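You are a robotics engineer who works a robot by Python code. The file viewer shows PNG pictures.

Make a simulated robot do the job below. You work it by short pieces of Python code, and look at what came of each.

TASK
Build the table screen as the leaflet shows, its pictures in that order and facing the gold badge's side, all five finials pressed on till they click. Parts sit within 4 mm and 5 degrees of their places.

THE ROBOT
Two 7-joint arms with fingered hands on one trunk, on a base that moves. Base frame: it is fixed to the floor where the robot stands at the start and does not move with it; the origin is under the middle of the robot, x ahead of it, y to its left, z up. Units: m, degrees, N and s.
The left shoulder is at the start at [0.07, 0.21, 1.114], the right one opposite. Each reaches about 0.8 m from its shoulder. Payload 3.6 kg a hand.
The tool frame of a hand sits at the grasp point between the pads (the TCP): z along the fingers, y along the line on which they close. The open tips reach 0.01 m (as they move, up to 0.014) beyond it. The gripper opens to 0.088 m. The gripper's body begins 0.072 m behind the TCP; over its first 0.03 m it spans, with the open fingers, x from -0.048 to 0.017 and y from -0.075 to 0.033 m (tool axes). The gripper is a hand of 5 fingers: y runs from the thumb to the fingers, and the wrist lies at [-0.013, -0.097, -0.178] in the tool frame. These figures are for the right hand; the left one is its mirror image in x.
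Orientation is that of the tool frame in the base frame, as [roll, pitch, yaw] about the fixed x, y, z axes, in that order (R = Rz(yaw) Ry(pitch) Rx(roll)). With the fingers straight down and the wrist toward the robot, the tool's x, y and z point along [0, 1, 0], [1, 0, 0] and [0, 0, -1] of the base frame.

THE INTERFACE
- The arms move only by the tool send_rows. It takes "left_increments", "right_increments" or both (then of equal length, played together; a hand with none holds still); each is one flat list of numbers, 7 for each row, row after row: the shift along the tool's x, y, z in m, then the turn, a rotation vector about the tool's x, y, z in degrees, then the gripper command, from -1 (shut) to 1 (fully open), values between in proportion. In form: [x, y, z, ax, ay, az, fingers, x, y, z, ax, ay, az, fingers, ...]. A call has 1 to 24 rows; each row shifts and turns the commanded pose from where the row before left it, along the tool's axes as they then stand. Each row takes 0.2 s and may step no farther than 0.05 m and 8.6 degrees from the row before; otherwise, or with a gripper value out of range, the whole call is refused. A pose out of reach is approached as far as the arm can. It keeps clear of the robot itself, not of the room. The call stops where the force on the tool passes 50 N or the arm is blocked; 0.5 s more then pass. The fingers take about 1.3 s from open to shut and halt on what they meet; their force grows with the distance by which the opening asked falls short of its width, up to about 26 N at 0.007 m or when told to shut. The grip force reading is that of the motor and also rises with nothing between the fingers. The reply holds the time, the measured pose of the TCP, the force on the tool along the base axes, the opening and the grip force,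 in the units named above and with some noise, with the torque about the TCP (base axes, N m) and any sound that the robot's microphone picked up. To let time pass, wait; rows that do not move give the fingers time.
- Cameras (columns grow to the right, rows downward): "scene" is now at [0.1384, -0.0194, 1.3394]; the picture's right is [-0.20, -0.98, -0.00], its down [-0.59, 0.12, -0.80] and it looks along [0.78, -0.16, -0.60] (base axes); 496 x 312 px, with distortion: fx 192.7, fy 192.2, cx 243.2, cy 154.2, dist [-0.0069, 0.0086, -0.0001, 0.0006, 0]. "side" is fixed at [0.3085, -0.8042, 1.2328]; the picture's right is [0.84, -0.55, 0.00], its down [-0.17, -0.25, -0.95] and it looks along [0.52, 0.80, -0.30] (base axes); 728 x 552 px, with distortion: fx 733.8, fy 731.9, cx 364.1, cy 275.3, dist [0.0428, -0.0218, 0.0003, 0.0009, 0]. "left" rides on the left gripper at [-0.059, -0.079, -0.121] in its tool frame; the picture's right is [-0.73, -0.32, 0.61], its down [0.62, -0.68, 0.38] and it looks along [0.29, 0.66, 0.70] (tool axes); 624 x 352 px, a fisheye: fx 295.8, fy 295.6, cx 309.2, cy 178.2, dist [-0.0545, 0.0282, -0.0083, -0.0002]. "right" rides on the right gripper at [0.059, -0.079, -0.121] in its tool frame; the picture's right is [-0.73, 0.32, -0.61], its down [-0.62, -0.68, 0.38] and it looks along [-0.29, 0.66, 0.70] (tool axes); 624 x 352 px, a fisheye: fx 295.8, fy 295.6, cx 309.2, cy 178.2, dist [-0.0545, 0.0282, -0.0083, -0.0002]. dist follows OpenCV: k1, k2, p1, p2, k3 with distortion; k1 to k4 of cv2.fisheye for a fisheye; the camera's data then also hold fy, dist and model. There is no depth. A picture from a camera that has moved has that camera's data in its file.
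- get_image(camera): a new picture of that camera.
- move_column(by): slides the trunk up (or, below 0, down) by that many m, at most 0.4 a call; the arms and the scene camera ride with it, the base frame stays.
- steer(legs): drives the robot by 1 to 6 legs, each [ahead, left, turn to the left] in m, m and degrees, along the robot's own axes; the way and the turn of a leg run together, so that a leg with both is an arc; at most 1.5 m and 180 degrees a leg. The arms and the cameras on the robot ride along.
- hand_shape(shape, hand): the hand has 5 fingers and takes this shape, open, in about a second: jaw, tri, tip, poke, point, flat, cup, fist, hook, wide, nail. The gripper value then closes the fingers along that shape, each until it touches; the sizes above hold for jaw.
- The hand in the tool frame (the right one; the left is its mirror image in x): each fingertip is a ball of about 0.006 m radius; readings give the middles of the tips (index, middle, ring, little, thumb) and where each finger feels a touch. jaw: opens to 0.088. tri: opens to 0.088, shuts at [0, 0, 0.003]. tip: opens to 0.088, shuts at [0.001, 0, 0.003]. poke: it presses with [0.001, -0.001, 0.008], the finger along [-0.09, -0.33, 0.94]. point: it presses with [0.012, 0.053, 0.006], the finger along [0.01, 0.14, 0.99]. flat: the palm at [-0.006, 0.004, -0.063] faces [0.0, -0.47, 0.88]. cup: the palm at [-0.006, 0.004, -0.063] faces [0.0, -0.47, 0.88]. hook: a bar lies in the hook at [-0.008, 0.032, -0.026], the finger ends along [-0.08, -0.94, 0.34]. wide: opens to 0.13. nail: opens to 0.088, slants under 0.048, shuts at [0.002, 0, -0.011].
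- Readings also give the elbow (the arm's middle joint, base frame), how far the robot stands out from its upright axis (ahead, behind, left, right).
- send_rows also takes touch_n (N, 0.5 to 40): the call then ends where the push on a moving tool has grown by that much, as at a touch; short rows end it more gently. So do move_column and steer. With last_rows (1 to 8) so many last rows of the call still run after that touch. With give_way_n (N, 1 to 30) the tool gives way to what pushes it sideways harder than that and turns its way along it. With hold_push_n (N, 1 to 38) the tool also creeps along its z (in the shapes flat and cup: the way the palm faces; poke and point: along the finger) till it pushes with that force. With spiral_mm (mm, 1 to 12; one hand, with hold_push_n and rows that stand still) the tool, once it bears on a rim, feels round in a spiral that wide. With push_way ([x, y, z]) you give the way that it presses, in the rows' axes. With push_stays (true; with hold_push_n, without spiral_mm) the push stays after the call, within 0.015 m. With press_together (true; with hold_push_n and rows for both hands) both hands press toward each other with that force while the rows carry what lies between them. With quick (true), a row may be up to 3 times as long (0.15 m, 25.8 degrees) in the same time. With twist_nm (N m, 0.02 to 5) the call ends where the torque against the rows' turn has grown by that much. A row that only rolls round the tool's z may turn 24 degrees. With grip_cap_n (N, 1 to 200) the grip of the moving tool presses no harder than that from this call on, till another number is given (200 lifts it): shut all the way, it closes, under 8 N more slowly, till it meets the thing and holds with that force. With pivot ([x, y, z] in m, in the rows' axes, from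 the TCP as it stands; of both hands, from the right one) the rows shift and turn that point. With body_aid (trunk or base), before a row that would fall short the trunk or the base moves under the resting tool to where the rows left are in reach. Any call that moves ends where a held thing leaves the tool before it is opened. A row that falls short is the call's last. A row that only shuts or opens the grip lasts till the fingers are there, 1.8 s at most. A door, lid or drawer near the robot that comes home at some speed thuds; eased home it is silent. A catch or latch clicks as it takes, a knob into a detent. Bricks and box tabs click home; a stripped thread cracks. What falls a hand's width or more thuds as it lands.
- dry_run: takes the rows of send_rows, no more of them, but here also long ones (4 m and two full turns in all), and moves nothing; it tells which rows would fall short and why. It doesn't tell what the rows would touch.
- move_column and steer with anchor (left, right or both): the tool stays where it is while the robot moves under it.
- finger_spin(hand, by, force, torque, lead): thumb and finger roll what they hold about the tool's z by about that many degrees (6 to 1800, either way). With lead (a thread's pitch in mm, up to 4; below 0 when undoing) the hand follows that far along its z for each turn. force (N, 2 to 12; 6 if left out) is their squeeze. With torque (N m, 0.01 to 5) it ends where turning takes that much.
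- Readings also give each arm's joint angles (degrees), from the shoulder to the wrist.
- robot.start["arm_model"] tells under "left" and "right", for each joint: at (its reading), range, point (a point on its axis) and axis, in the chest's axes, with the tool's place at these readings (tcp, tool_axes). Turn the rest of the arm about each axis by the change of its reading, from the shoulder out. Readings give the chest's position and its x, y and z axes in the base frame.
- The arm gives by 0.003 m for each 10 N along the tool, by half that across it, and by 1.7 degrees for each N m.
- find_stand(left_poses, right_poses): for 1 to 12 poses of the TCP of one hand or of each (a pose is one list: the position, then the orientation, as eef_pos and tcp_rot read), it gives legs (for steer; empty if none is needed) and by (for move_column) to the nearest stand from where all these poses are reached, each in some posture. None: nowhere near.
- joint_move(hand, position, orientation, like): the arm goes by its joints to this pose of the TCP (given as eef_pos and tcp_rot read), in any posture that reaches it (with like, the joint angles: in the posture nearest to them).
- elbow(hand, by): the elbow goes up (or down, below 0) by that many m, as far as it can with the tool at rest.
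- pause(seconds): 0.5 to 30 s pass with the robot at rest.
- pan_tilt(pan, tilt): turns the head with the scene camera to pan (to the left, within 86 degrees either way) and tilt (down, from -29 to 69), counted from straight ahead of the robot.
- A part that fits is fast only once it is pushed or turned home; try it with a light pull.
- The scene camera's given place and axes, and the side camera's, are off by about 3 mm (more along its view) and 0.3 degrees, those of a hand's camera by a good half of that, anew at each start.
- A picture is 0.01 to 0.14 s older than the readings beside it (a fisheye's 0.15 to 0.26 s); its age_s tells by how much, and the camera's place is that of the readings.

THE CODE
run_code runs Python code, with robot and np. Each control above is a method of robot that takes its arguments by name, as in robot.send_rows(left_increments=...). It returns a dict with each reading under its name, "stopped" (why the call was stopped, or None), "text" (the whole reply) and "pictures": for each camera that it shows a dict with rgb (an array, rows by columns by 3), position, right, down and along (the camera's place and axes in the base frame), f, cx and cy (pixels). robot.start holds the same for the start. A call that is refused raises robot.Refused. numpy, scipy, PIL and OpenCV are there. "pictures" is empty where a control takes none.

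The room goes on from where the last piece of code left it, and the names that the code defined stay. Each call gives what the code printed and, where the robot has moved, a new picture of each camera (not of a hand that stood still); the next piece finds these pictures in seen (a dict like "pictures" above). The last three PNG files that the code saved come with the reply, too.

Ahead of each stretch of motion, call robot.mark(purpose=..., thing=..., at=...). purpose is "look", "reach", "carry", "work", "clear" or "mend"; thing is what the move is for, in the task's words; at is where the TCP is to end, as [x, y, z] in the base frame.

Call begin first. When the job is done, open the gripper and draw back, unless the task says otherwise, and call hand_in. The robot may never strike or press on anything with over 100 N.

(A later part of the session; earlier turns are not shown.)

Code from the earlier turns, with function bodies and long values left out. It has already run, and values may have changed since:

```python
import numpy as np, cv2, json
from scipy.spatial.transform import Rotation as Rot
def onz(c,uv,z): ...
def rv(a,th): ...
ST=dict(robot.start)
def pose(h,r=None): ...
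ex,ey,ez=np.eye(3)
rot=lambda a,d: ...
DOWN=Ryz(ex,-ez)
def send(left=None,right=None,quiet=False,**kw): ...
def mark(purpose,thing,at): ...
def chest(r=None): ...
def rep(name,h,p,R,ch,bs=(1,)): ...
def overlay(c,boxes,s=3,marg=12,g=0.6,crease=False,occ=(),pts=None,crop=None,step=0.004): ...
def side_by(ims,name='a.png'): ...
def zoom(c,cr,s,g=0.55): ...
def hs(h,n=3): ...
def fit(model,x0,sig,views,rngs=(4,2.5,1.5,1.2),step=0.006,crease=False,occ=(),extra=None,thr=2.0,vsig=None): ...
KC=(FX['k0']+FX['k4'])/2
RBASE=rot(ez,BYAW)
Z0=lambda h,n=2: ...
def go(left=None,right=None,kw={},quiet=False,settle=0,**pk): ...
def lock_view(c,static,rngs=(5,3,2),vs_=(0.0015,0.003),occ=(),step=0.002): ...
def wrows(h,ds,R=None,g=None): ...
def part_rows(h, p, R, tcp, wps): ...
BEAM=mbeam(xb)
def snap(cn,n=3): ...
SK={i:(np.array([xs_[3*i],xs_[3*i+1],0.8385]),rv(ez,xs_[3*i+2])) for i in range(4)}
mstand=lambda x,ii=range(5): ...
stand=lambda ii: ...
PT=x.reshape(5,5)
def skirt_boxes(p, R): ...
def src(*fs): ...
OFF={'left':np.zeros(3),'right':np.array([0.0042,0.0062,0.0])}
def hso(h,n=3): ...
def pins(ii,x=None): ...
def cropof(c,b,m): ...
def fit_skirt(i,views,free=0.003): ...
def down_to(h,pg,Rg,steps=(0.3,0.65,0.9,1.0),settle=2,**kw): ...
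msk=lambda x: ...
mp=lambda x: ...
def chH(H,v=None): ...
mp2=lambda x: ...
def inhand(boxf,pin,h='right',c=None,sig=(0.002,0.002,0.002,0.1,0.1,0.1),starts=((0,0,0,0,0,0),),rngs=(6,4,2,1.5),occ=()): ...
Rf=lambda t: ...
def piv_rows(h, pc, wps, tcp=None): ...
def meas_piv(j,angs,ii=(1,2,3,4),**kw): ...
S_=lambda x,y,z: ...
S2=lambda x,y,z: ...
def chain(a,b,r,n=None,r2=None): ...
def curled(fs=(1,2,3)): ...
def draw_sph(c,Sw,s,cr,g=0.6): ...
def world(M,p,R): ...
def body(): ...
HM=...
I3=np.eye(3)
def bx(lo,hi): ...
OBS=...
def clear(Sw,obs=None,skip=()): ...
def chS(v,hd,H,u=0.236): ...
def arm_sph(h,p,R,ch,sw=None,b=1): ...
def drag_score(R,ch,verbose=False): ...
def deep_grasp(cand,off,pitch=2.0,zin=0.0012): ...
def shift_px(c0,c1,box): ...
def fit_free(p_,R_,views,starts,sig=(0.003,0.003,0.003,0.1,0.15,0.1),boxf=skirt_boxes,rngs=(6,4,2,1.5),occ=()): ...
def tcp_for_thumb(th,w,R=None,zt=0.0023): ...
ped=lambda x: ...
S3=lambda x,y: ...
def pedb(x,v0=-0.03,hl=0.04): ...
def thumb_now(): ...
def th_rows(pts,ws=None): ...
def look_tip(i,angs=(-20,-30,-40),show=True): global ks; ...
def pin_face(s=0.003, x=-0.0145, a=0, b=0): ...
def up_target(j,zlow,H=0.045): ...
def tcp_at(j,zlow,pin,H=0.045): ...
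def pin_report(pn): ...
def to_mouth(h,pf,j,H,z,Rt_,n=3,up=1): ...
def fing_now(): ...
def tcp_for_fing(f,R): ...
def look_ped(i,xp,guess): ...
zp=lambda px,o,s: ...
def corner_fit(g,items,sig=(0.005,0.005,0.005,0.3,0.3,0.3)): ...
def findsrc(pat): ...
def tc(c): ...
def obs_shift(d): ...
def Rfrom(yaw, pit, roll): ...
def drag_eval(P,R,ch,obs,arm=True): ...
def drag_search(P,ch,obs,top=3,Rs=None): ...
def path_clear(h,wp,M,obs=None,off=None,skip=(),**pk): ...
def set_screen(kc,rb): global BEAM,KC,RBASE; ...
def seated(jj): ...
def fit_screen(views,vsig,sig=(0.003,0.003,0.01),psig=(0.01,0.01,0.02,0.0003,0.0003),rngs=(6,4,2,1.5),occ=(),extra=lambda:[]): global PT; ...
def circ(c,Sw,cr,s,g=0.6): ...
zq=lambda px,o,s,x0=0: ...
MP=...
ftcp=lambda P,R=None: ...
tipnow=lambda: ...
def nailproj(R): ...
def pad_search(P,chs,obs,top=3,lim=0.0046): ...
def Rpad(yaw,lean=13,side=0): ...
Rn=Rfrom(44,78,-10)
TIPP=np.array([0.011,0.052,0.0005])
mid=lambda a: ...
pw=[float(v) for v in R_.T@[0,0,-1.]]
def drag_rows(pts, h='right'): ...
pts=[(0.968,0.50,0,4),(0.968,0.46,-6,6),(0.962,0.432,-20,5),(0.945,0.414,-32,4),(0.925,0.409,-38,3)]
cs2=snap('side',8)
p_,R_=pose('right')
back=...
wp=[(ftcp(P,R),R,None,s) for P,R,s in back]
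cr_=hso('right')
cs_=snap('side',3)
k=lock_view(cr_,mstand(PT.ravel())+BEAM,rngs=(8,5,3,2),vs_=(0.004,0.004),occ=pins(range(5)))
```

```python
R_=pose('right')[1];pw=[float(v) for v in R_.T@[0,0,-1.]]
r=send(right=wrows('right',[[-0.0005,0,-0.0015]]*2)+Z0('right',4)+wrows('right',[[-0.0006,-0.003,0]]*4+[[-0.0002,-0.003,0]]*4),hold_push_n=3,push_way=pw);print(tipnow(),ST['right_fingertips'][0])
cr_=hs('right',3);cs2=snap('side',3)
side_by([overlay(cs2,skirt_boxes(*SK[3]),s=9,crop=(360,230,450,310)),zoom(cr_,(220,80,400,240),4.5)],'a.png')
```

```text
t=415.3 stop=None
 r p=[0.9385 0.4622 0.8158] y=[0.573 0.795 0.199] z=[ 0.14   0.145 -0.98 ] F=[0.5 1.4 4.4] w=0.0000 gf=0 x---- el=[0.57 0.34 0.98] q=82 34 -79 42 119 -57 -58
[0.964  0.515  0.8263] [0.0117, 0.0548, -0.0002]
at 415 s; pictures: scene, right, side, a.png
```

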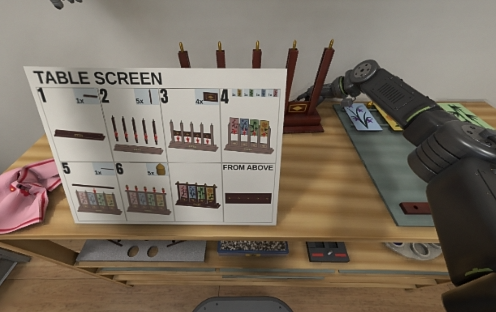

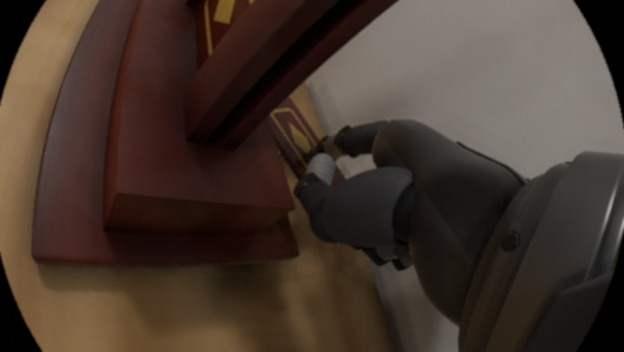

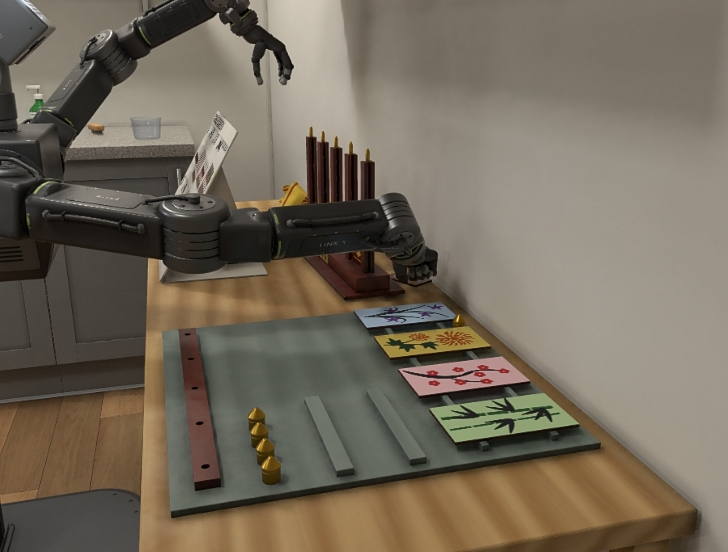

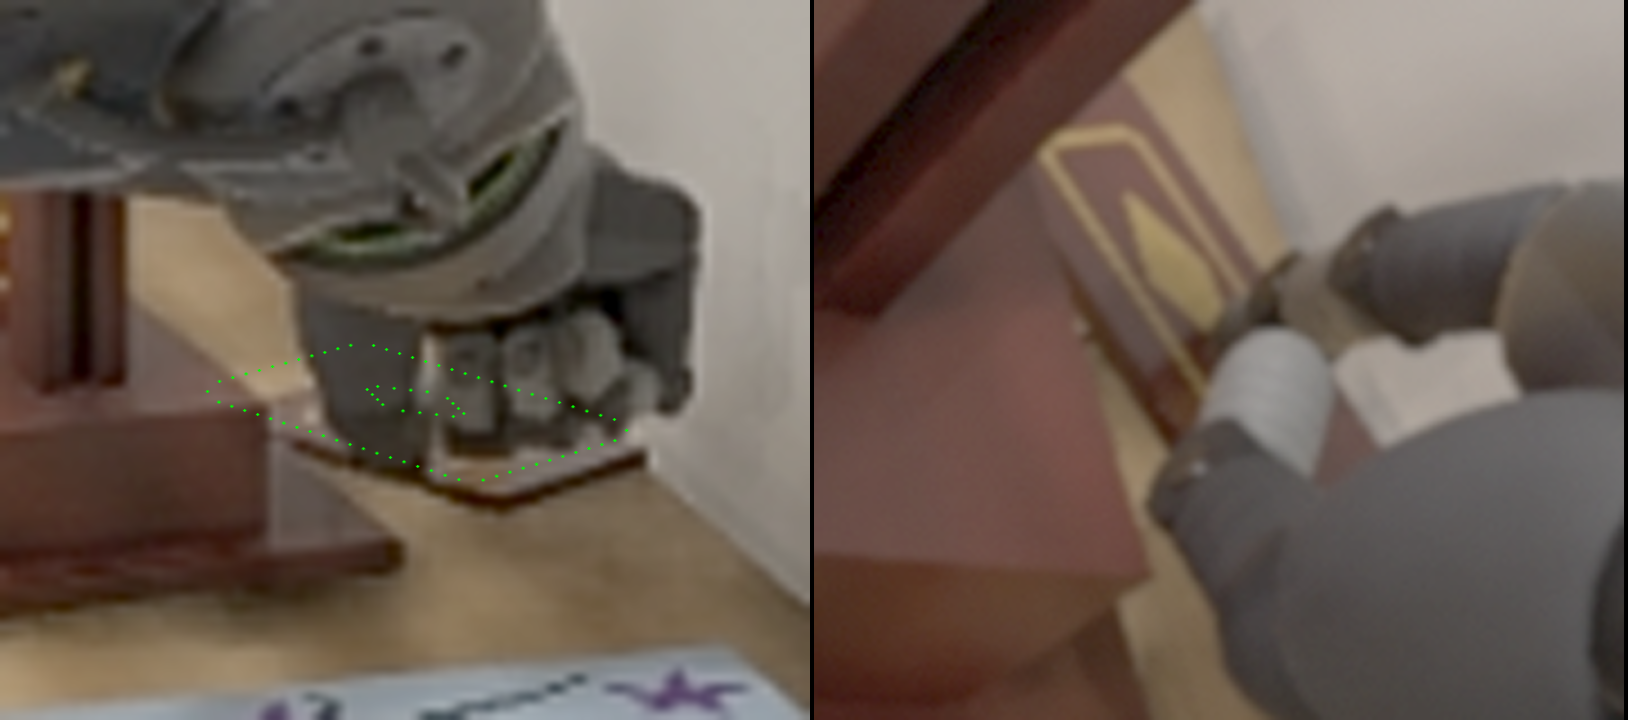

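```python
def track(guess,i=3,show=True,st=True):
    cr_=hso('right');cs2=snap('side',3)
    if st:
        k=lock_view(cr_,mstand(PT.ravel())+BEAM,rngs=(8,5,3,2),vs_=(0.004,0.004),occ=pins(range(5)));OFF['right']=k['position']-cr_['raw']
    else:k=cr_
    p_,R_=pose('right');Sw=world(HM['point'],p_+OFF['right'],R_)
    cs2['mask']=None if 'mask' not in cs2 else cs2['mask']
    cs2.pop('mask',None)
    g=SK[i];best=None
    for d in guess:
        P_=lambda x:(g[0]+[x[0],x[1],0],rv(ez,x[2])@g[1])
        x=fit(lambda x:skirt_boxes(*P_(x)),d,(0.004,0.004,0.1),[k,cs2],rngs=(4,3,2,1.5),step=0.003,occ=BEAM+stand(range(5)),vsig=[(0.0005,0.001),(0.0005,0.0003)],thr=1.2)
        if best is None or fit.score>best[0]:best=(fit.score,P_(x),fit.info,fit.views)
    SK[i]=best[1];t=tipnow();print('score %.0f'%best[0],best[2],SK[i][0],'yaw %.1f'%np.degrees(np.arctan2(SK[i][1][1,0],SK[i][1][0,0])),'finger on skirt',(SK[i][1].T@(t-SK[i][0])*1000).round(1),'OFF',(OFF['right']*1000).round(1))
    b=skirt_boxes(*SK[i])
    if show:side_by([overlay(best[3][1],b,s=7,crop=cropof(best[3][1],b[0],30)),overlay(best[3][0],b,s=4,crop=cropof(best[3][0],b[0],40))],'a.png')
track([(a,b,c_) for a in (-0.004,0) for b in (-0.012,-0.018) for c_ in (0,0.06)])
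```

```text
score 68 [(35, 0.14), (70, 0.24)] [0.9585 0.5278 0.8218] yaw 26.7 finger on skirt [ -0.4 -14.5   5.9] OFF [4.2 2.  1.2]
at 415 s; pictures: a.png
```

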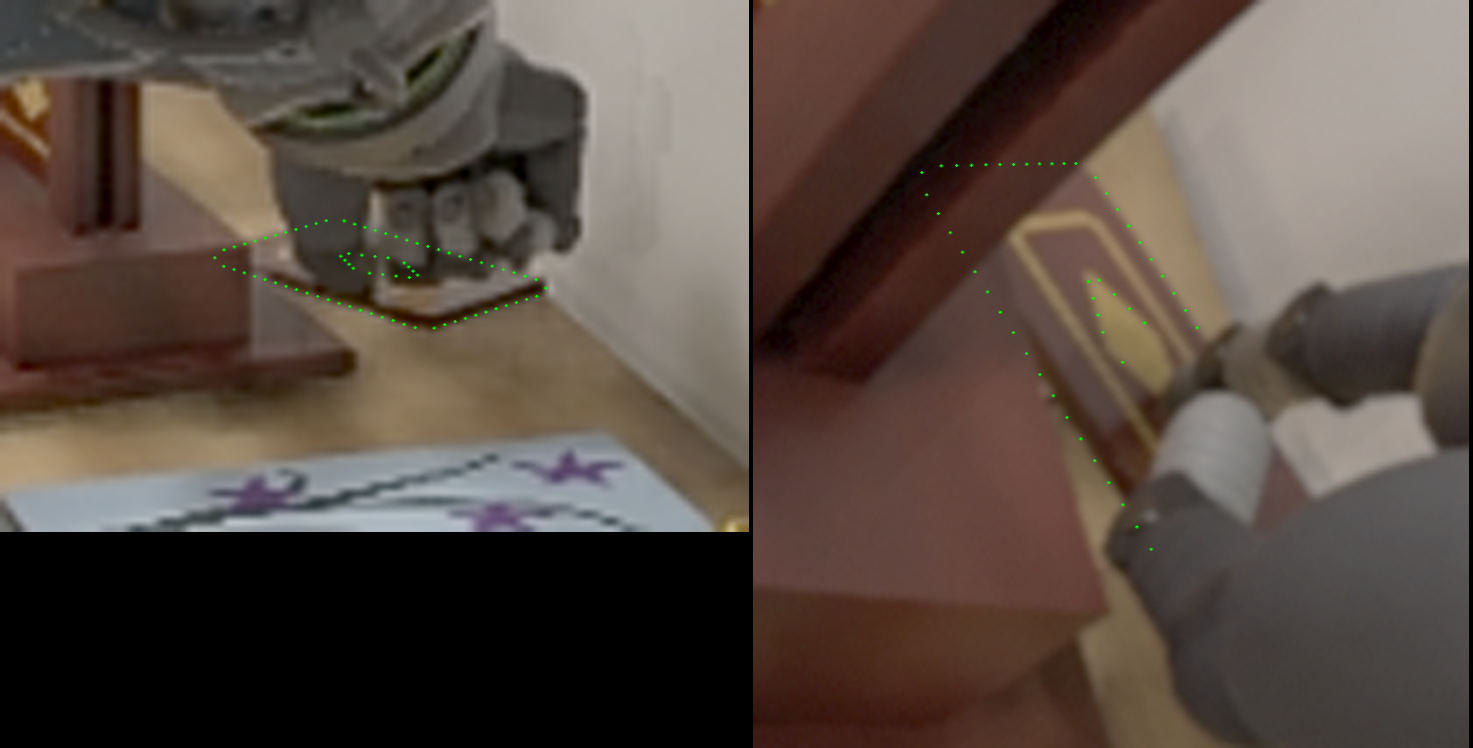

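```python
t=tipnow()
r=send(right=Z0('right',2)+drag_rows([(t[0]+0.0005,t[1]-0.03,0,10),(t[0]+0.0005,t[1]-0.06,-5,10)]),hold_push_n=3,push_way=pw);print(tipnow())
track([(a,b,c_) for a in (0,0.004) for b in (-0.058,-0.052,-0.046) for c_ in (-0.1,-0.25)])
```

```text
t=420.3 stop=None
 r p=[0.9345 0.4012 0.8187] y=[0.635 0.747 0.199] z=[ 0.151  0.133 -0.98 ] F=[0.9 0.1 2.7] w=0.0804 gf=0 x---- el=[0.56 0.31 0.98] q=81 38 -76 41 118 -58 -59
[0.9639 0.4493 0.8303]
score 83 [(51, 0.11), (78, 0.39)] [0.9585 0.4711 0.8218] yaw 23.1 finger on skirt [ -4.1 -20.7   5.9] OFF [ 3.2  3.1 -1.4]
at 420 s; pictures: scene, right, side, a.png
```

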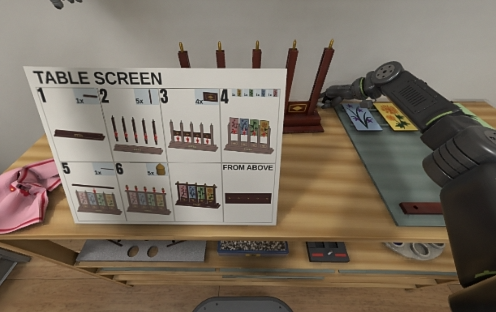

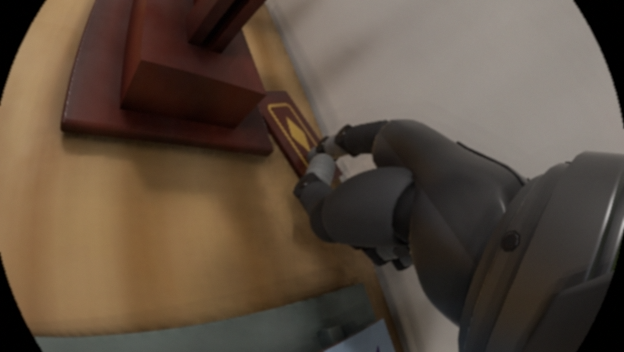

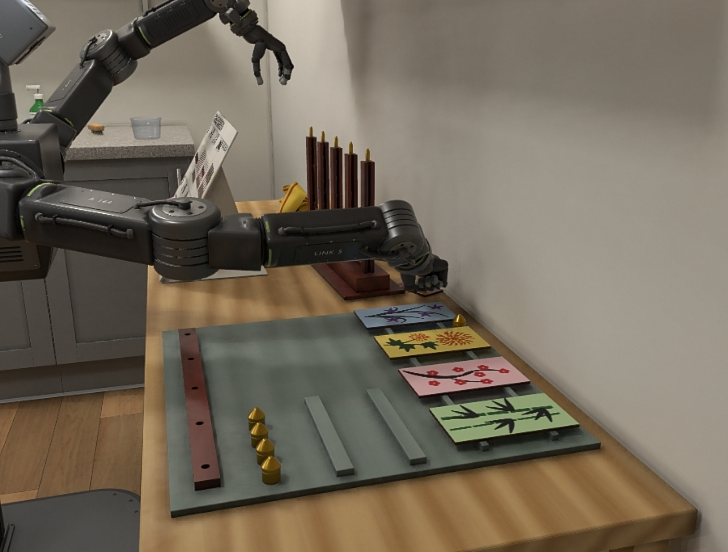

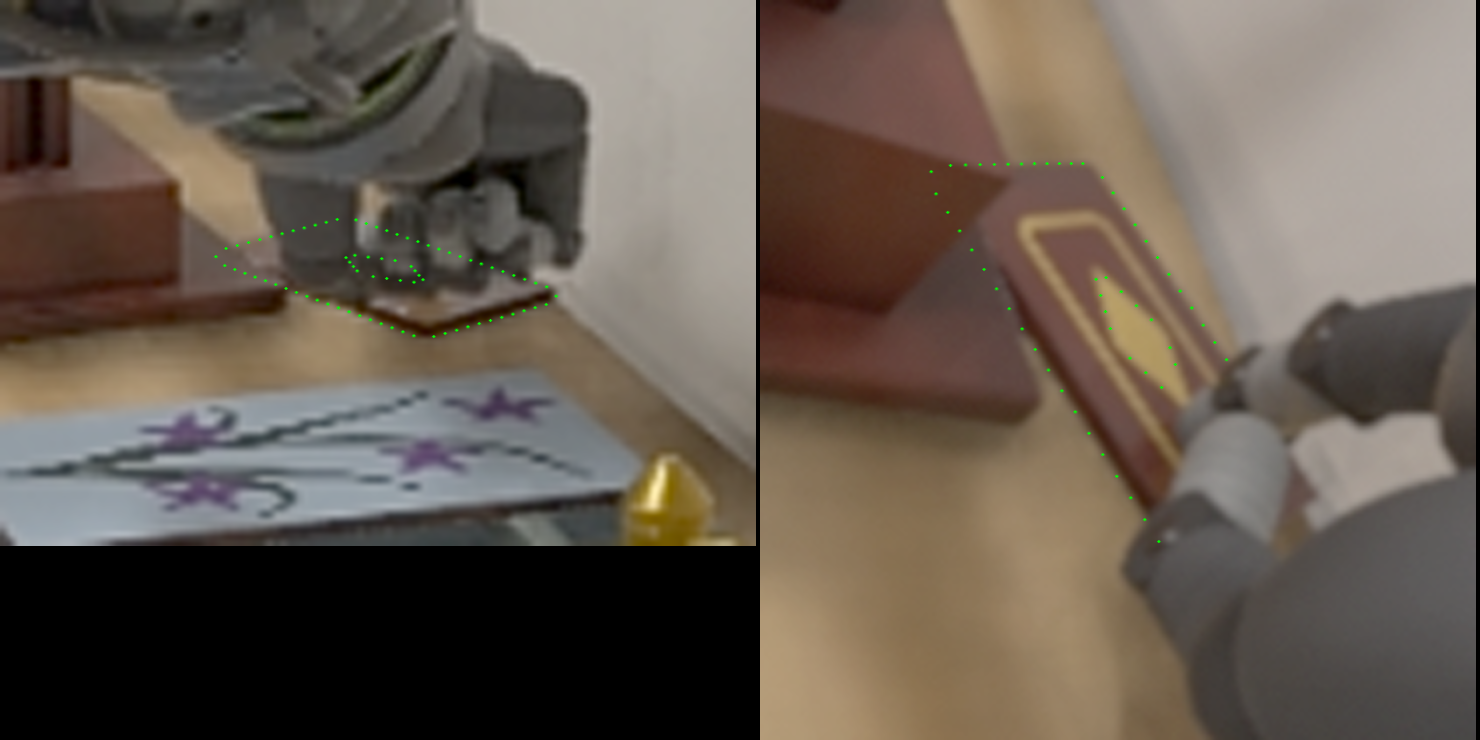

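```python
t=tipnow()
r=send(right=Z0('right',2)+drag_rows([(t[0]+0.0005,t[1]-0.024,-3,8),(t[0],t[1]-0.051,-10,9)]),hold_push_n=3,push_way=pw);print(tipnow())
track([(a,b,c_) for a in (0,0.003) for b in (-0.05,-0.045,-0.04) for c_ in (0,-0.1)])
```

```text
t=424.6 stop=None
 r p=[0.9276 0.3567 0.8178] y=[0.753 0.627 0.201] z=[ 0.175  0.104 -0.979] F=[0.1 1.2 3.6] w=0.0000 gf=0 x---- el=[0.54 0.28 0.98] q=80 46 -77 49 114 -52 -49
[0.9638 0.4021 0.8263]
score 77 [(70, 0.3), (80, 0.47)] [0.9584 0.4331 0.8218] yaw 22.3 finger on skirt [ -7.2 -29.4   5.3] OFF [ 2.4  4.2 -0.5]
at 425 s; pictures: scene, right, side, a.png
```

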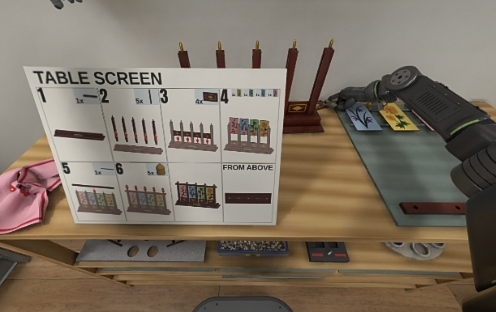

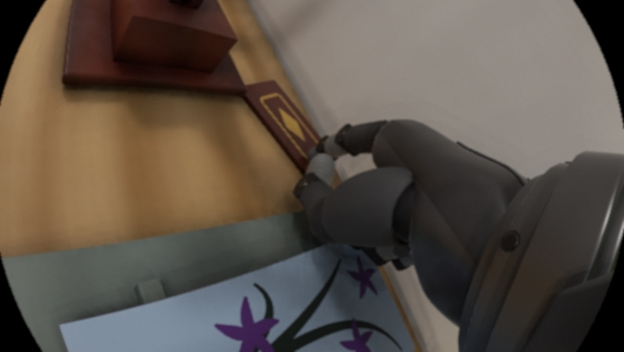

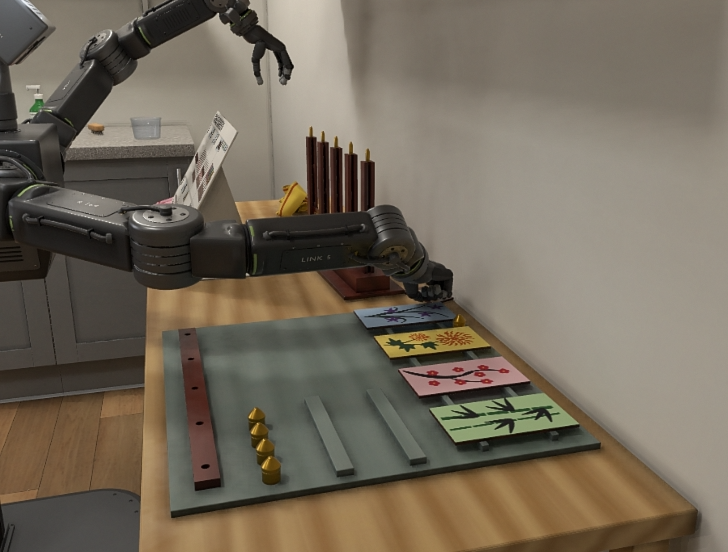

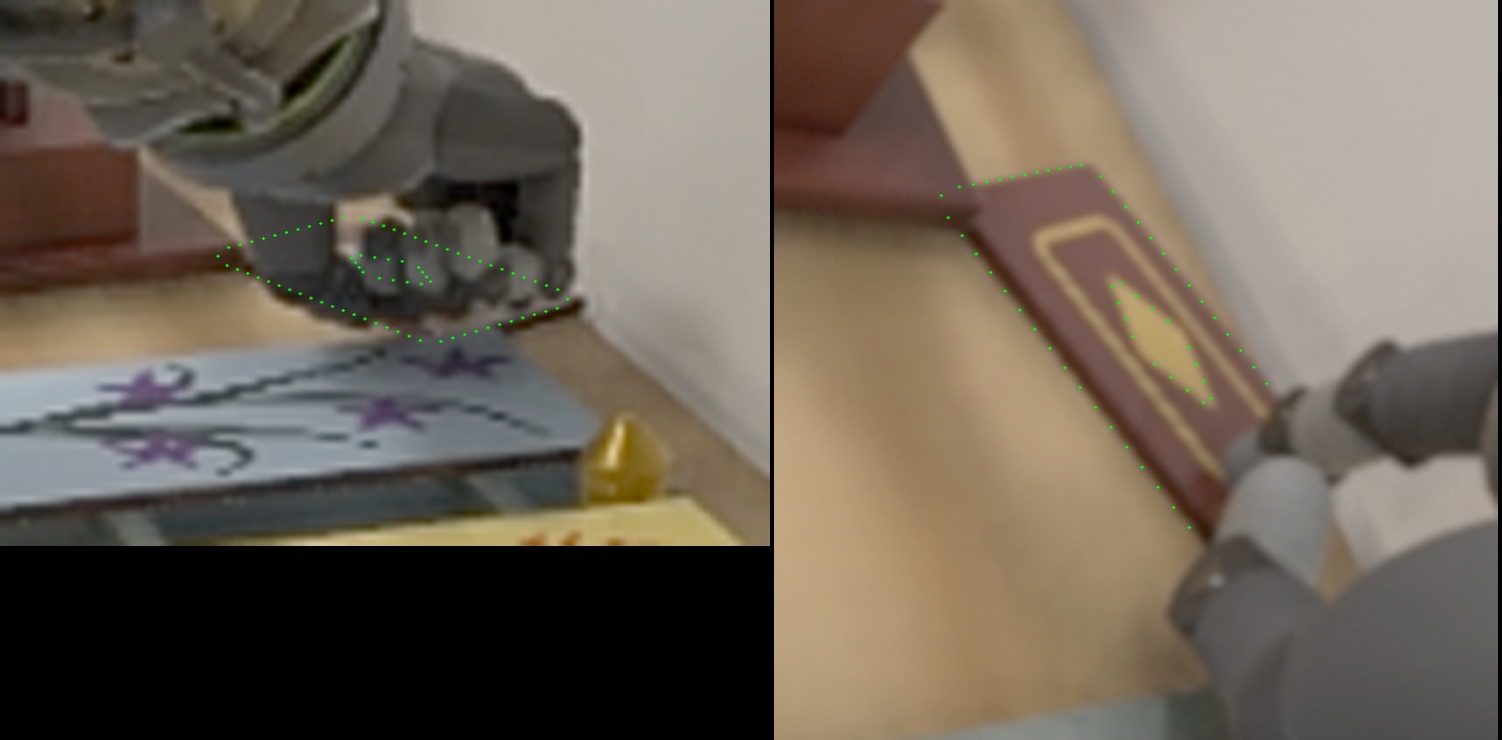

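```python
from scipy.optimize import minimize
from PIL import Image,ImageDraw
def R2(a):return np.array([[np.cos(a),-np.sin(a)],[np.sin(a),np.cos(a)]])
def sdbox(q,h):
    d=abs(q)-h
    if d.max()>0:
        e=np.maximum(d,0);n=np.linalg.norm(e);return n,np.sign(q)*e/n
    k=d.argmax();n=np.zeros(2);n[k]=np.sign(q[k]);return d[k],n
def simpush(s0,path,boxes,hb=(22.5,38.1),muf=0.8,muo=0.5,rf=4.9,step=1.0):
    hb=np.array(hb);C=np.array([[1,1],[1,-1],[-1,-1],[-1,1.]])*hb;s=np.array(s0,float);tr=[];K=30.
    P=[np.array(path[0],float)]
    for a in path[1:]:
        n=int(np.ceil(np.linalg.norm(np.array(a)-P[-1])/step));P+=list(np.linspace(P[-1],a,n+1)[1:])
    lam={};fmax=0
    for f0,f1 in zip(P[:-1],P[1:]):
        R=R2(s[2]);W=C@R.T;con=[]
        d,n=sdbox(R.T@(f0-s[:2]),hb)
        if d<rf+3:n=-R@n;con.append(('f',f0+n*d-s[:2],n,d-rf,f1-f0,muf))
        for bi,(c,a,h) in enumerate(boxes):
            Rb=R2(a)
            for k,w in enumerate(W):
                d,n=sdbox(Rb.T@(s[:2]+w-c),np.array(h))
                if d<3:con.append(((bi,k),w,Rb@n,d,np.zeros(2),muo))
            for k,e in enumerate(np.array([[1,1],[1,-1],[-1,-1],[-1,1.]])*h):
                x=c+Rb@e;d,n=sdbox(R.T@(x-s[:2]),hb)
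                if d<3:con.append(((bi,k+4),x-s[:2],-R@n,d,np.zeros(2),muo))
        z=np.zeros(3);vel=lambda z,r:z[:2]+z[2]/40*np.array([-r[1],r[0]])
        for it in range(6):
            def E(z):
                e=sum(np.sqrt((vel(z,w)**2).sum()+1e-4) for w in W)/4
                for key,r,n,d,vo,mu in con:
                    v=vel(z,r)-vo;e+=0.5*K*min(d+v@n,0)**2+mu*lam.get(key,0)*np.sqrt((v@[-n[1],n[0]])**2+1e-3)
                return e
            z=minimize(E,z,method='BFGS').x
            for key,r,n,d,vo,mu in con:lam[key]=0.5*lam.get(key,0)+0.5*K*max(-(d+(vel(z,r)-vo)@n),0)
        fmax=max(fmax,lam.get('f',0));s=s+[z[0],z[1],z[2]/40];tr.append((*s,*f1))
    return np.array(tr),fmax
BX=[(KC[:2]*1000,np.arctan2(RBASE[1,0],RBASE[0,0]),(55,215.5)),(np.array([740,146.5]),0,(220,226.5)),(np.array([1100,500.]),0,(100,900))]
def drawsim(trs,hb=(22.5,38.1),win=(860,340,1010,500),s=4):
    ims=[]
    for tr in trs:
        im=Image.new('RGB',((win[3]-win[1])*s,(win[2]-win[0])*s),'white');d=ImageDraw.Draw(im);px=lambda p:((win[3]-p[1])*s,(win[2]-p[0])*s)
        pol=lambda c,a,h:[px(c+R2(a)@(np.array(e)*h)) for e in ((1,1),(1,-1),(-1,-1),(-1,1))]
        for b in BX:d.polygon(pol(*b),fill=(200,200,200))
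        for t in list(tr[::12])+[tr[-1]]:d.polygon(pol(t[:2],t[2],np.array(hb)),outline=(200,0,0))
        d.line([px(t[3:]) for t in tr],fill=(0,0,255),width=2);ims.append(np.array(im))
    side_by(ims,'a.png')
s0=(959,433,np.radians(22.3))
path=[(952,484),(953,465),(964,475),(975,471),(978,455),(962,444),(945,437),(915,433)]
trs=[]
for muf,muo in ((1.0,0.5),(0.3,0.5),(1.0,0.9)):
    tr,fm=simpush(s0,path,BX,muf=muf,muo=muo);trs.append(tr);print(muf,muo,tr[-1][:2].round(1),np.degrees(tr[-1][2]).round(1),'fmax',round(fm,1))
drawsim(trs)
```

```text
1.0 0.5 [919.4 403.8] 76.5 fmax 162.0
0.3 0.5 [918.5 403.9] 76.2 fmax 185.0
1.0 0.9 [920.4 403.6] 76.8 fmax 201.7
at 425 s; pictures: a.png
```

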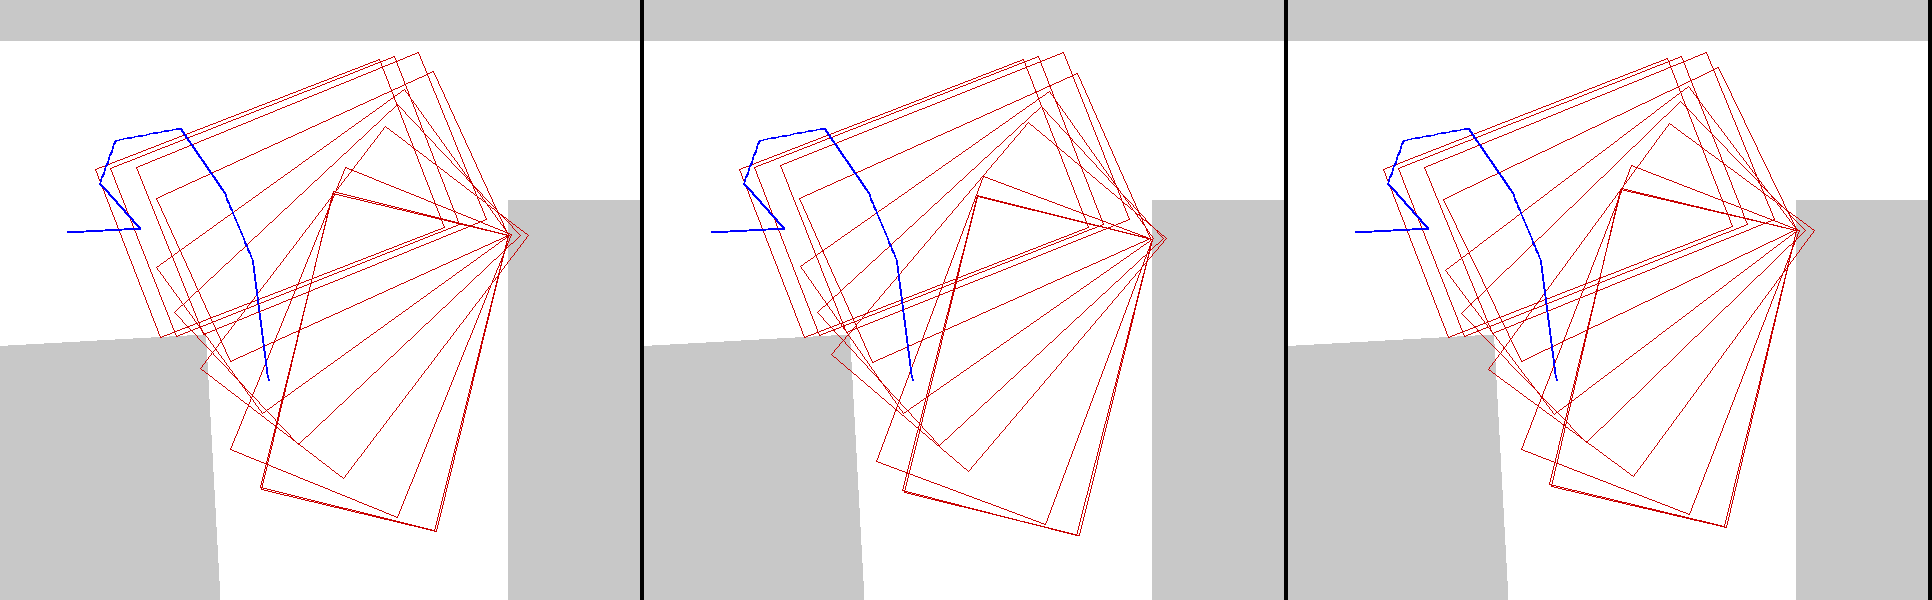

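```python
OBS['railA']=(np.array([0.836,0.145,0.833]),I3,np.array([0.004,0.215,0.004]));OBS['railB']=(np.array([0.917,0.145,0.833]),I3,np.array([0.004,0.215,0.004]))
p_,R_=pose('right');print(tipnow())
for P,yws in (((0.963,0.4035),(0,)),((0.95,0.398),(0,-10,-20)),((0.936,0.396),(-10,-20,-30,-40)),((0.92,0.398),(-20,-30,-40)),((0.90,0.402),(-30,-40))):
    for a in yws:
        R=rot(ez,a)@R_;Sw=world(MP,np.array([*P,0.827])-R@TIPP,R)
        print(P,a,[(k,round(clear(Sw,{k:OBS[k]})[0]*1000),int(clear(Sw,{k:OBS[k]})[2])) for k in ('mat','pics','railA','railB','plate','beam','post4')])
s1=(946.5,421,np.radians(-3))
trs=[]
for path in ([(977,392),(955,393),(935,397),(915,402),(895,408)],[(977,398),(955,398),(935,402),(915,408),(895,414)],[(977,404),(955,404),(935,409),(915,416),(895,422)]):
    tr,fm=simpush(s1,path,BX,muf=1.0,muo=0.5);trs.append(tr);print(tr[-1][:2].round(1),np.degrees(tr[-1][2]).round(1),'fmax',round(fm,1))
drawsim(trs)
```

```text
[0.9629 0.4032 0.8272]
(0.963, 0.4035) 0 [('mat', 2, 100), ('pics', 2, 49), ('railA', 52, 94), ('railB', 2, 98), ('plate', 54, 88), ('beam', 70, 106), ('post4', 98, 106)]
(0.95, 0.398) 0 [('mat', 1, 100), ('pics', -1, 49), ('railA', 39, 94), ('railB', 2, 49), ('plate', 54, 88), ('beam', 70, 106), ('post4', 96, 106)]
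(0.95, 0.398) -10 [('mat', 3, 100), ('pics', 2, 49), ('railA', 32, 94), ('railB', 2, 49), ('plate', 52, 88), ('beam', 65, 106), ('post4', 91, 106)]
(0.95, 0.398) -20 [('mat', 8, 99), ('pics', 3, 63), ('railA', 29, 94), ('railB', 4, 49), ('plate', 50, 106), ('beam', 60, 106), ('post4', 84, 100)]
(0.936, 0.396) -10 [('mat', 2, 100), ('pics', 1, 49), ('railA', 20, 94), ('railB', 7, 47), ('plate', 52, 88), ('beam', 64, 106), ('post4', 88, 106)]
(0.936, 0.396) -20 [('mat', 7, 99), ('pics', 3, 63), ('railA', 17, 94), ('railB', 10, 46), ('plate', 51, 88), ('beam', 59, 106), ('post4', 83, 106)]
(0.936, 0.396) -30 [('mat', 10, 49), ('pics', 5, 63), ('railA', 22, 94), ('railB', 15, 45), ('plate', 45, 100), ('beam', 54, 106), ('post4', 75, 100)]
(0.936, 0.396) -40 [('mat', 10, 49), ('pics', 11, 63), ('railA', 33, 94), ('railB', 17, 57), ('plate', 37, 100), ('beam', 45, 94), ('post4', 65, 94)]
(0.92, 0.398) -20 [('mat', 8, 99), ('pics', 3, 63), ('railA', 10, 94), ('railB', 18, 57), ('plate', 48, 88), ('beam', 56, 106), ('post4', 77, 106)]
(0.92, 0.398) -30 [('mat', 10, 49), ('pics', 6, 63), ('railA', 19, 94), ('railB', 22, 57), ('plate', 42, 100), ('beam', 51, 106), ('post4', 72, 106)]
(0.92, 0.398) -40 [('mat', 11, 49), ('pics', 12, 75), ('railA', 23, 63), ('railB', 27, 57), ('plate', 34, 100), ('beam', 42, 94), ('post4', 64, 99)]
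(0.9, 0.402) -30 [('mat', 10, 49), ('pics', 9, 63), ('railA', 11, 63), ('railB', 38, 57), ('plate', 37, 100), ('beam', 46, 106), ('post4', 66, 106)]
(0.9, 0.402) -40 [('mat', 12, 49), ('pics', 13, 75), ('railA', 10, 63), ('railB', 41, 88), ('plate', 29, 100), ('beam', 38, 100), ('post4', 61, 100)]
[920.6 422.3] -105.4 fmax 206.1
[917.1 426. ] -104.8 fmax 303.9
[915.1 429.9] -103.3 fmax 453.1
at 425 s; pictures: a.png
```

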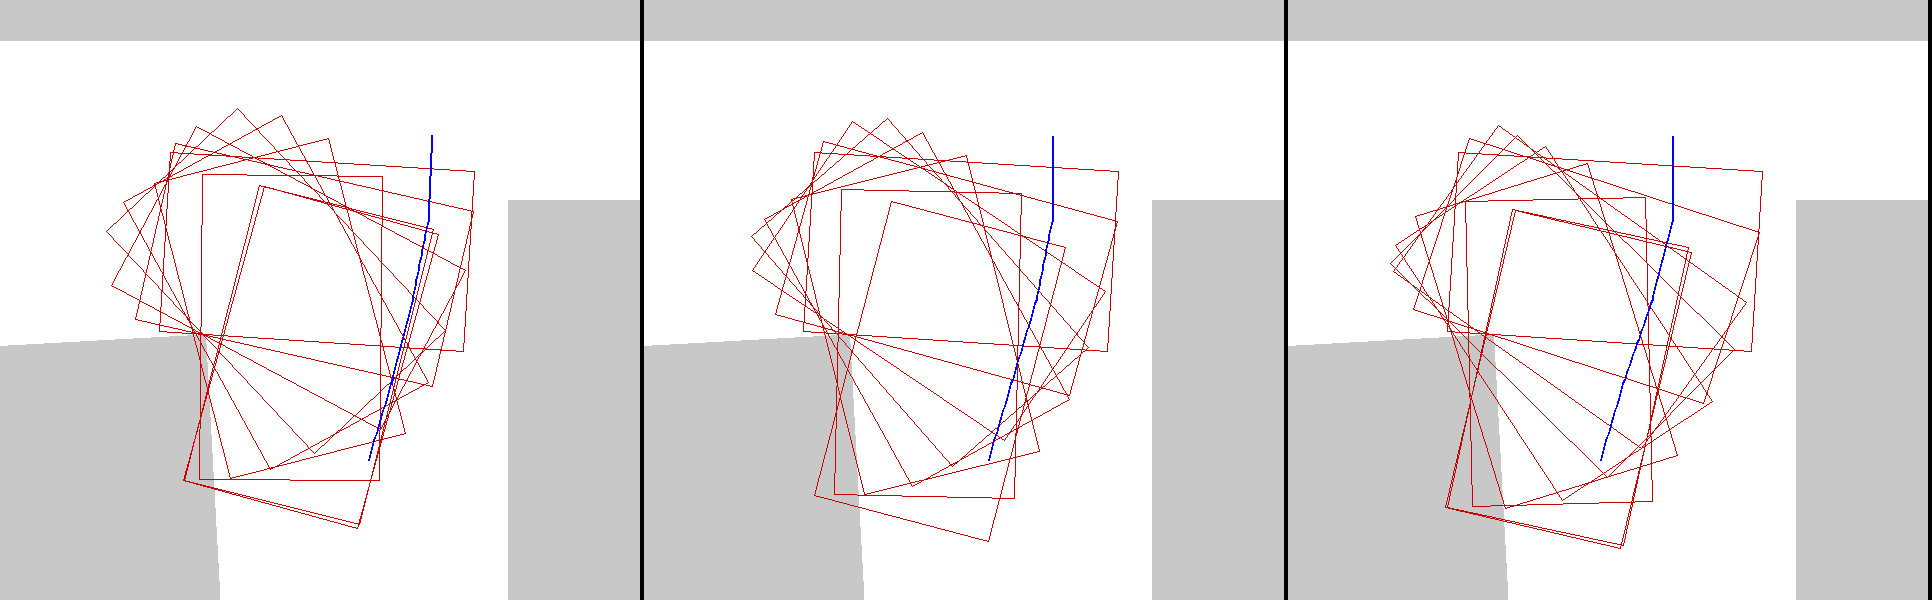

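```python
t=tipnow()
r=send(right=Z0('right',1)+drag_rows([(0.960,0.404,-18,3),(0.949,0.401,-33,5),(0.937,0.397,-42,5)])+Z0('right',1),hold_push_n=3,push_way=pw);print(tipnow())
track([(a,b,c_) for a,b,c_ in ((-0.012,-0.009,-0.4),(-0.009,-0.007,-0.3),(-0.006,-0.005,-0.2),(-0.003,-0.003,-0.1),(0,0,0))])
```

```text
t=427.9 stop=None
 r p=[0.8823 0.3836 0.8156] y=[ 0.979 -0.043  0.201] z=[ 0.199 -0.043 -0.979] F=[ 0.7 -0.2  0.9] w=0.0000 gf=0 x---- el=[0.5  0.24 1.  ] q=86 57 -91 92 49 -51 53
[0.9372 0.3979 0.8255]
score 111 [(71, 0.33), (100, 0.22)] [0.9604 0.4281 0.8218] yaw 23.2 finger on skirt [-35.1 -19.9   3.6] OFF [ 1.2  2.3 -0.5]
at 428 s; pictures: scene, right, side, a.png
```

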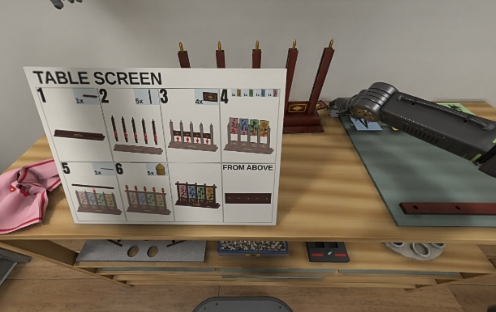

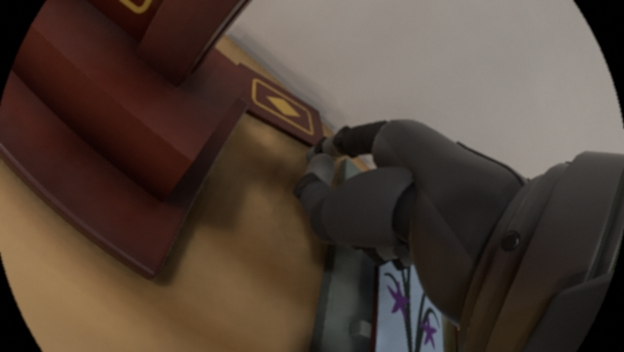

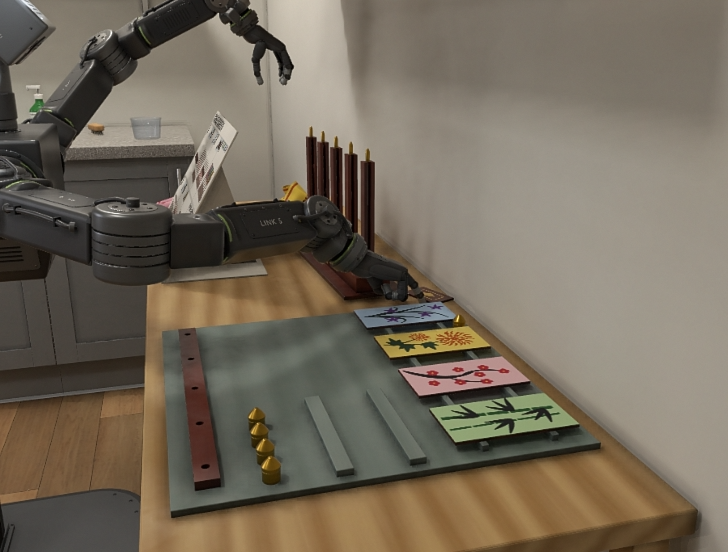

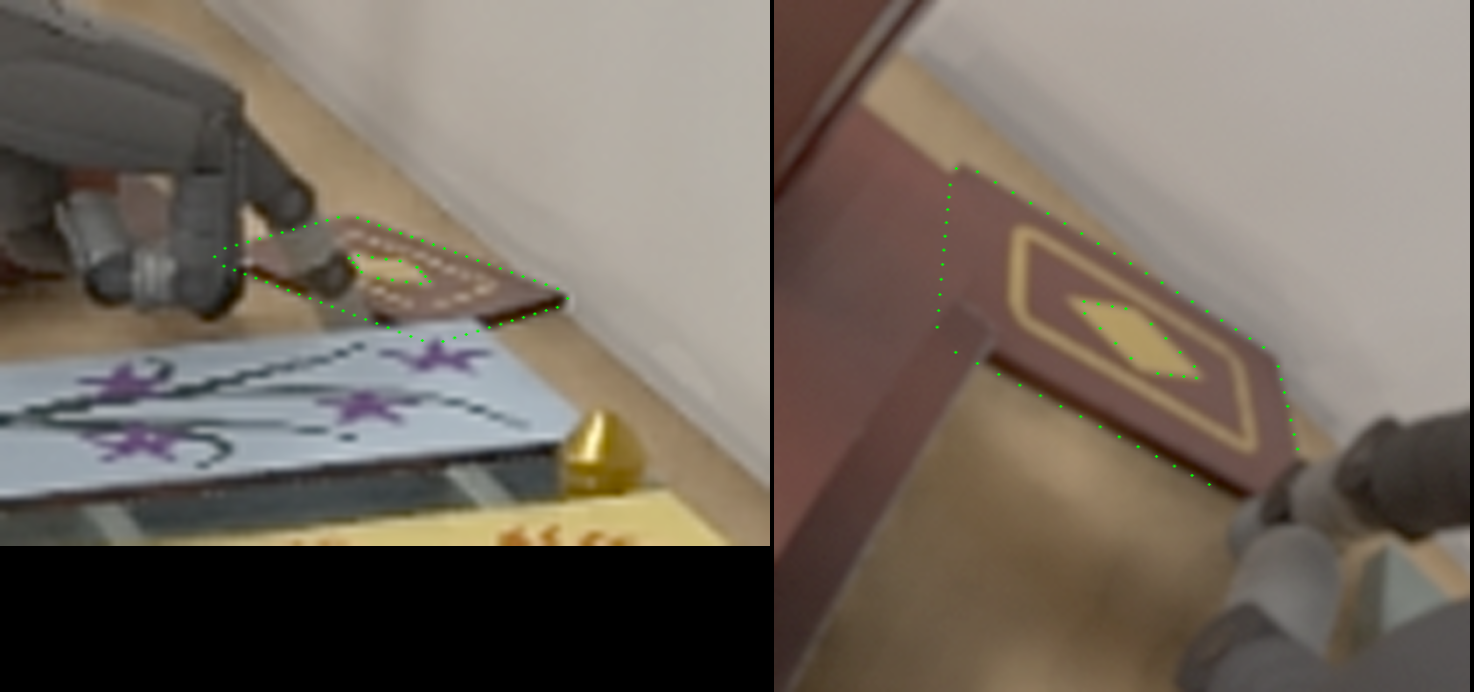

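```python
s0=(960.4,428.1,np.radians(23.2))
cands={'3':[(967,381),(962,385),(948,394),(938,402),(945,396),(968,394),(979,400),(979,409),(962,402),(940,395),(915,393),(900,393)],
       '4':[(990,441),(982,440),(975,437),(974,410),(960,398),(940,394),(915,393),(900,393)]}
trs=[]
for nm,path in cands.items():
    for muf,muo in ((0.5,0.4),(1.0,0.5),(1.3,0.9)):
        tr,fm=simpush(s0,path,BX,muf=muf,muo=muo);trs.append(tr);print(nm,muf,muo,tr[-1][:2].round(1),np.degrees(tr[-1][2]).round(1),'fmax',round(fm,1))
drawsim(trs,s=2)
```

```text
3 0.5 0.4 [940.7 429.2] -75.5 fmax 4.9
3 1.0 0.5 [940.4 429.1] -75.8 fmax 8.4
3 1.3 0.9 [932.9 427.1] -79.3 fmax 99.3
4 0.5 0.4 [911.8 423.1] -79.3 fmax 31.4
4 1.0 0.5 [913.2 423.4] -79.3 fmax 178.8
4 1.3 0.9 [905.3 421.9] -79.3 fmax 191.1
at 428 s; pictures: a.png
```

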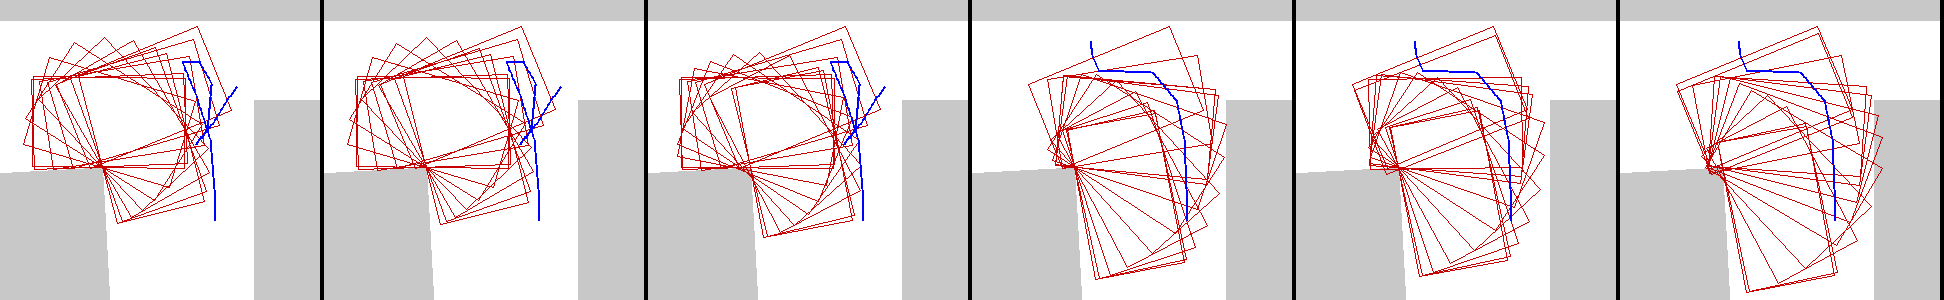

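```python
path=[(967,381),(962,385),(948,394),(938,402),(945,396),(968,394),(979,400),(979,409),(962,402),(940,396),(915,394)]
for yw,ln in ((0,6),(6,6),(10,5)):
    R=Rpad(yw,ln);o=[]
    for u,v in path:
        Sw=world(MP,np.array([u/1e3,v/1e3,0.8255])-R@TIPP,R);c_=clear(Sw,OBS,skip=('table',));o.append('%.0f%s/%d'%(c_[0]*1000,c_[1],c_[2]))
    print(yw,ln,o);rep('far','right',np.array([0.979,0.4,0.8255])-R@TIPP,R,chest())
print(Rot.from_matrix(pose('right')[1]@DOWN.T).as_euler('xyz',degrees=True))
```

```text
0 6 ['5railB/49', '6railB/49', '10pics/63', '14pics/75', '12pics/63', '9railB/63', '11railB/63', '16railB/63', '11railB/63', '12pics/63', '10pics/63']
far L0.52 |- sw -60..130 b100 m36 q95 46 -103 71 72 -44 36
6 6 ['4pics/49', '5railB/49', '7pics/63', '12pics/63', '8pics/63', '7pics/63', '11pics/63', '14railB/63', '9railB/63', '8pics/63', '7pics/63']
far L0.53 |- sw -60..130 b100 m39 q95 47 -103 69 81 -41 24
10 5 ['4pics/49', '6pics/49', '7pics/63', '11pics/63', '8pics/63', '7railB/49', '10pics/63', '15mat/49', '10railB/63', '8pics/63', '7pics/63']
far L0.53 |- sw -60..130 b100 m39 q95 46 -103 65 88 -41 13
[ -1.9396 -11.5935  -2.5101]
at 428 s; pictures: none, as the robot has not moved
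```

```python
Re=Rpad(1,6);p_,R_=pose('right');t=tipnow();OFF['right']=np.array([0.0015,0.0028,-0.0005])
mark('mend','skirt',ftcp((0.971,0.3815,0.826),Re))
rows=part_rows('right',t,R_,(p_+OFF['right'],R_),[(t+[0.001,0,0.011],R_,1),(np.array([0.955,0.388,0.841]),Re,2),(np.array([0.971,0.3815,0.839]),Re,2),(np.array([0.971,0.3815,0.836]),Re,1)])
r=send(right=rows+Z0('right',2));print(tipnow())
track([(0,0,0)])
```

```text
t=429.6 stop=None
 r p=[0.9166 0.366  0.8302] y=[0.995 0.02  0.101] z=[ 0.101 -0.007 -0.995] F=[-0.3 -0.5 -0.5] w=0.0000 gf=0  el=[0.52 0.26 1.  ] q=88 51 -89 74 69 -50 30
 {'right_mean force': [0.12, -0.2, 0.1]}
[0.9705 0.3801 0.8346]
score 125 [(97, 0.16), (95, 0.31)] [0.9603 0.4288 0.8218] yaw 21.9 finger on skirt [ -9.2 -50.4  13.5] OFF [1.6 1.3 0.3]
at 430 s; pictures: scene, right, side, a.png
```

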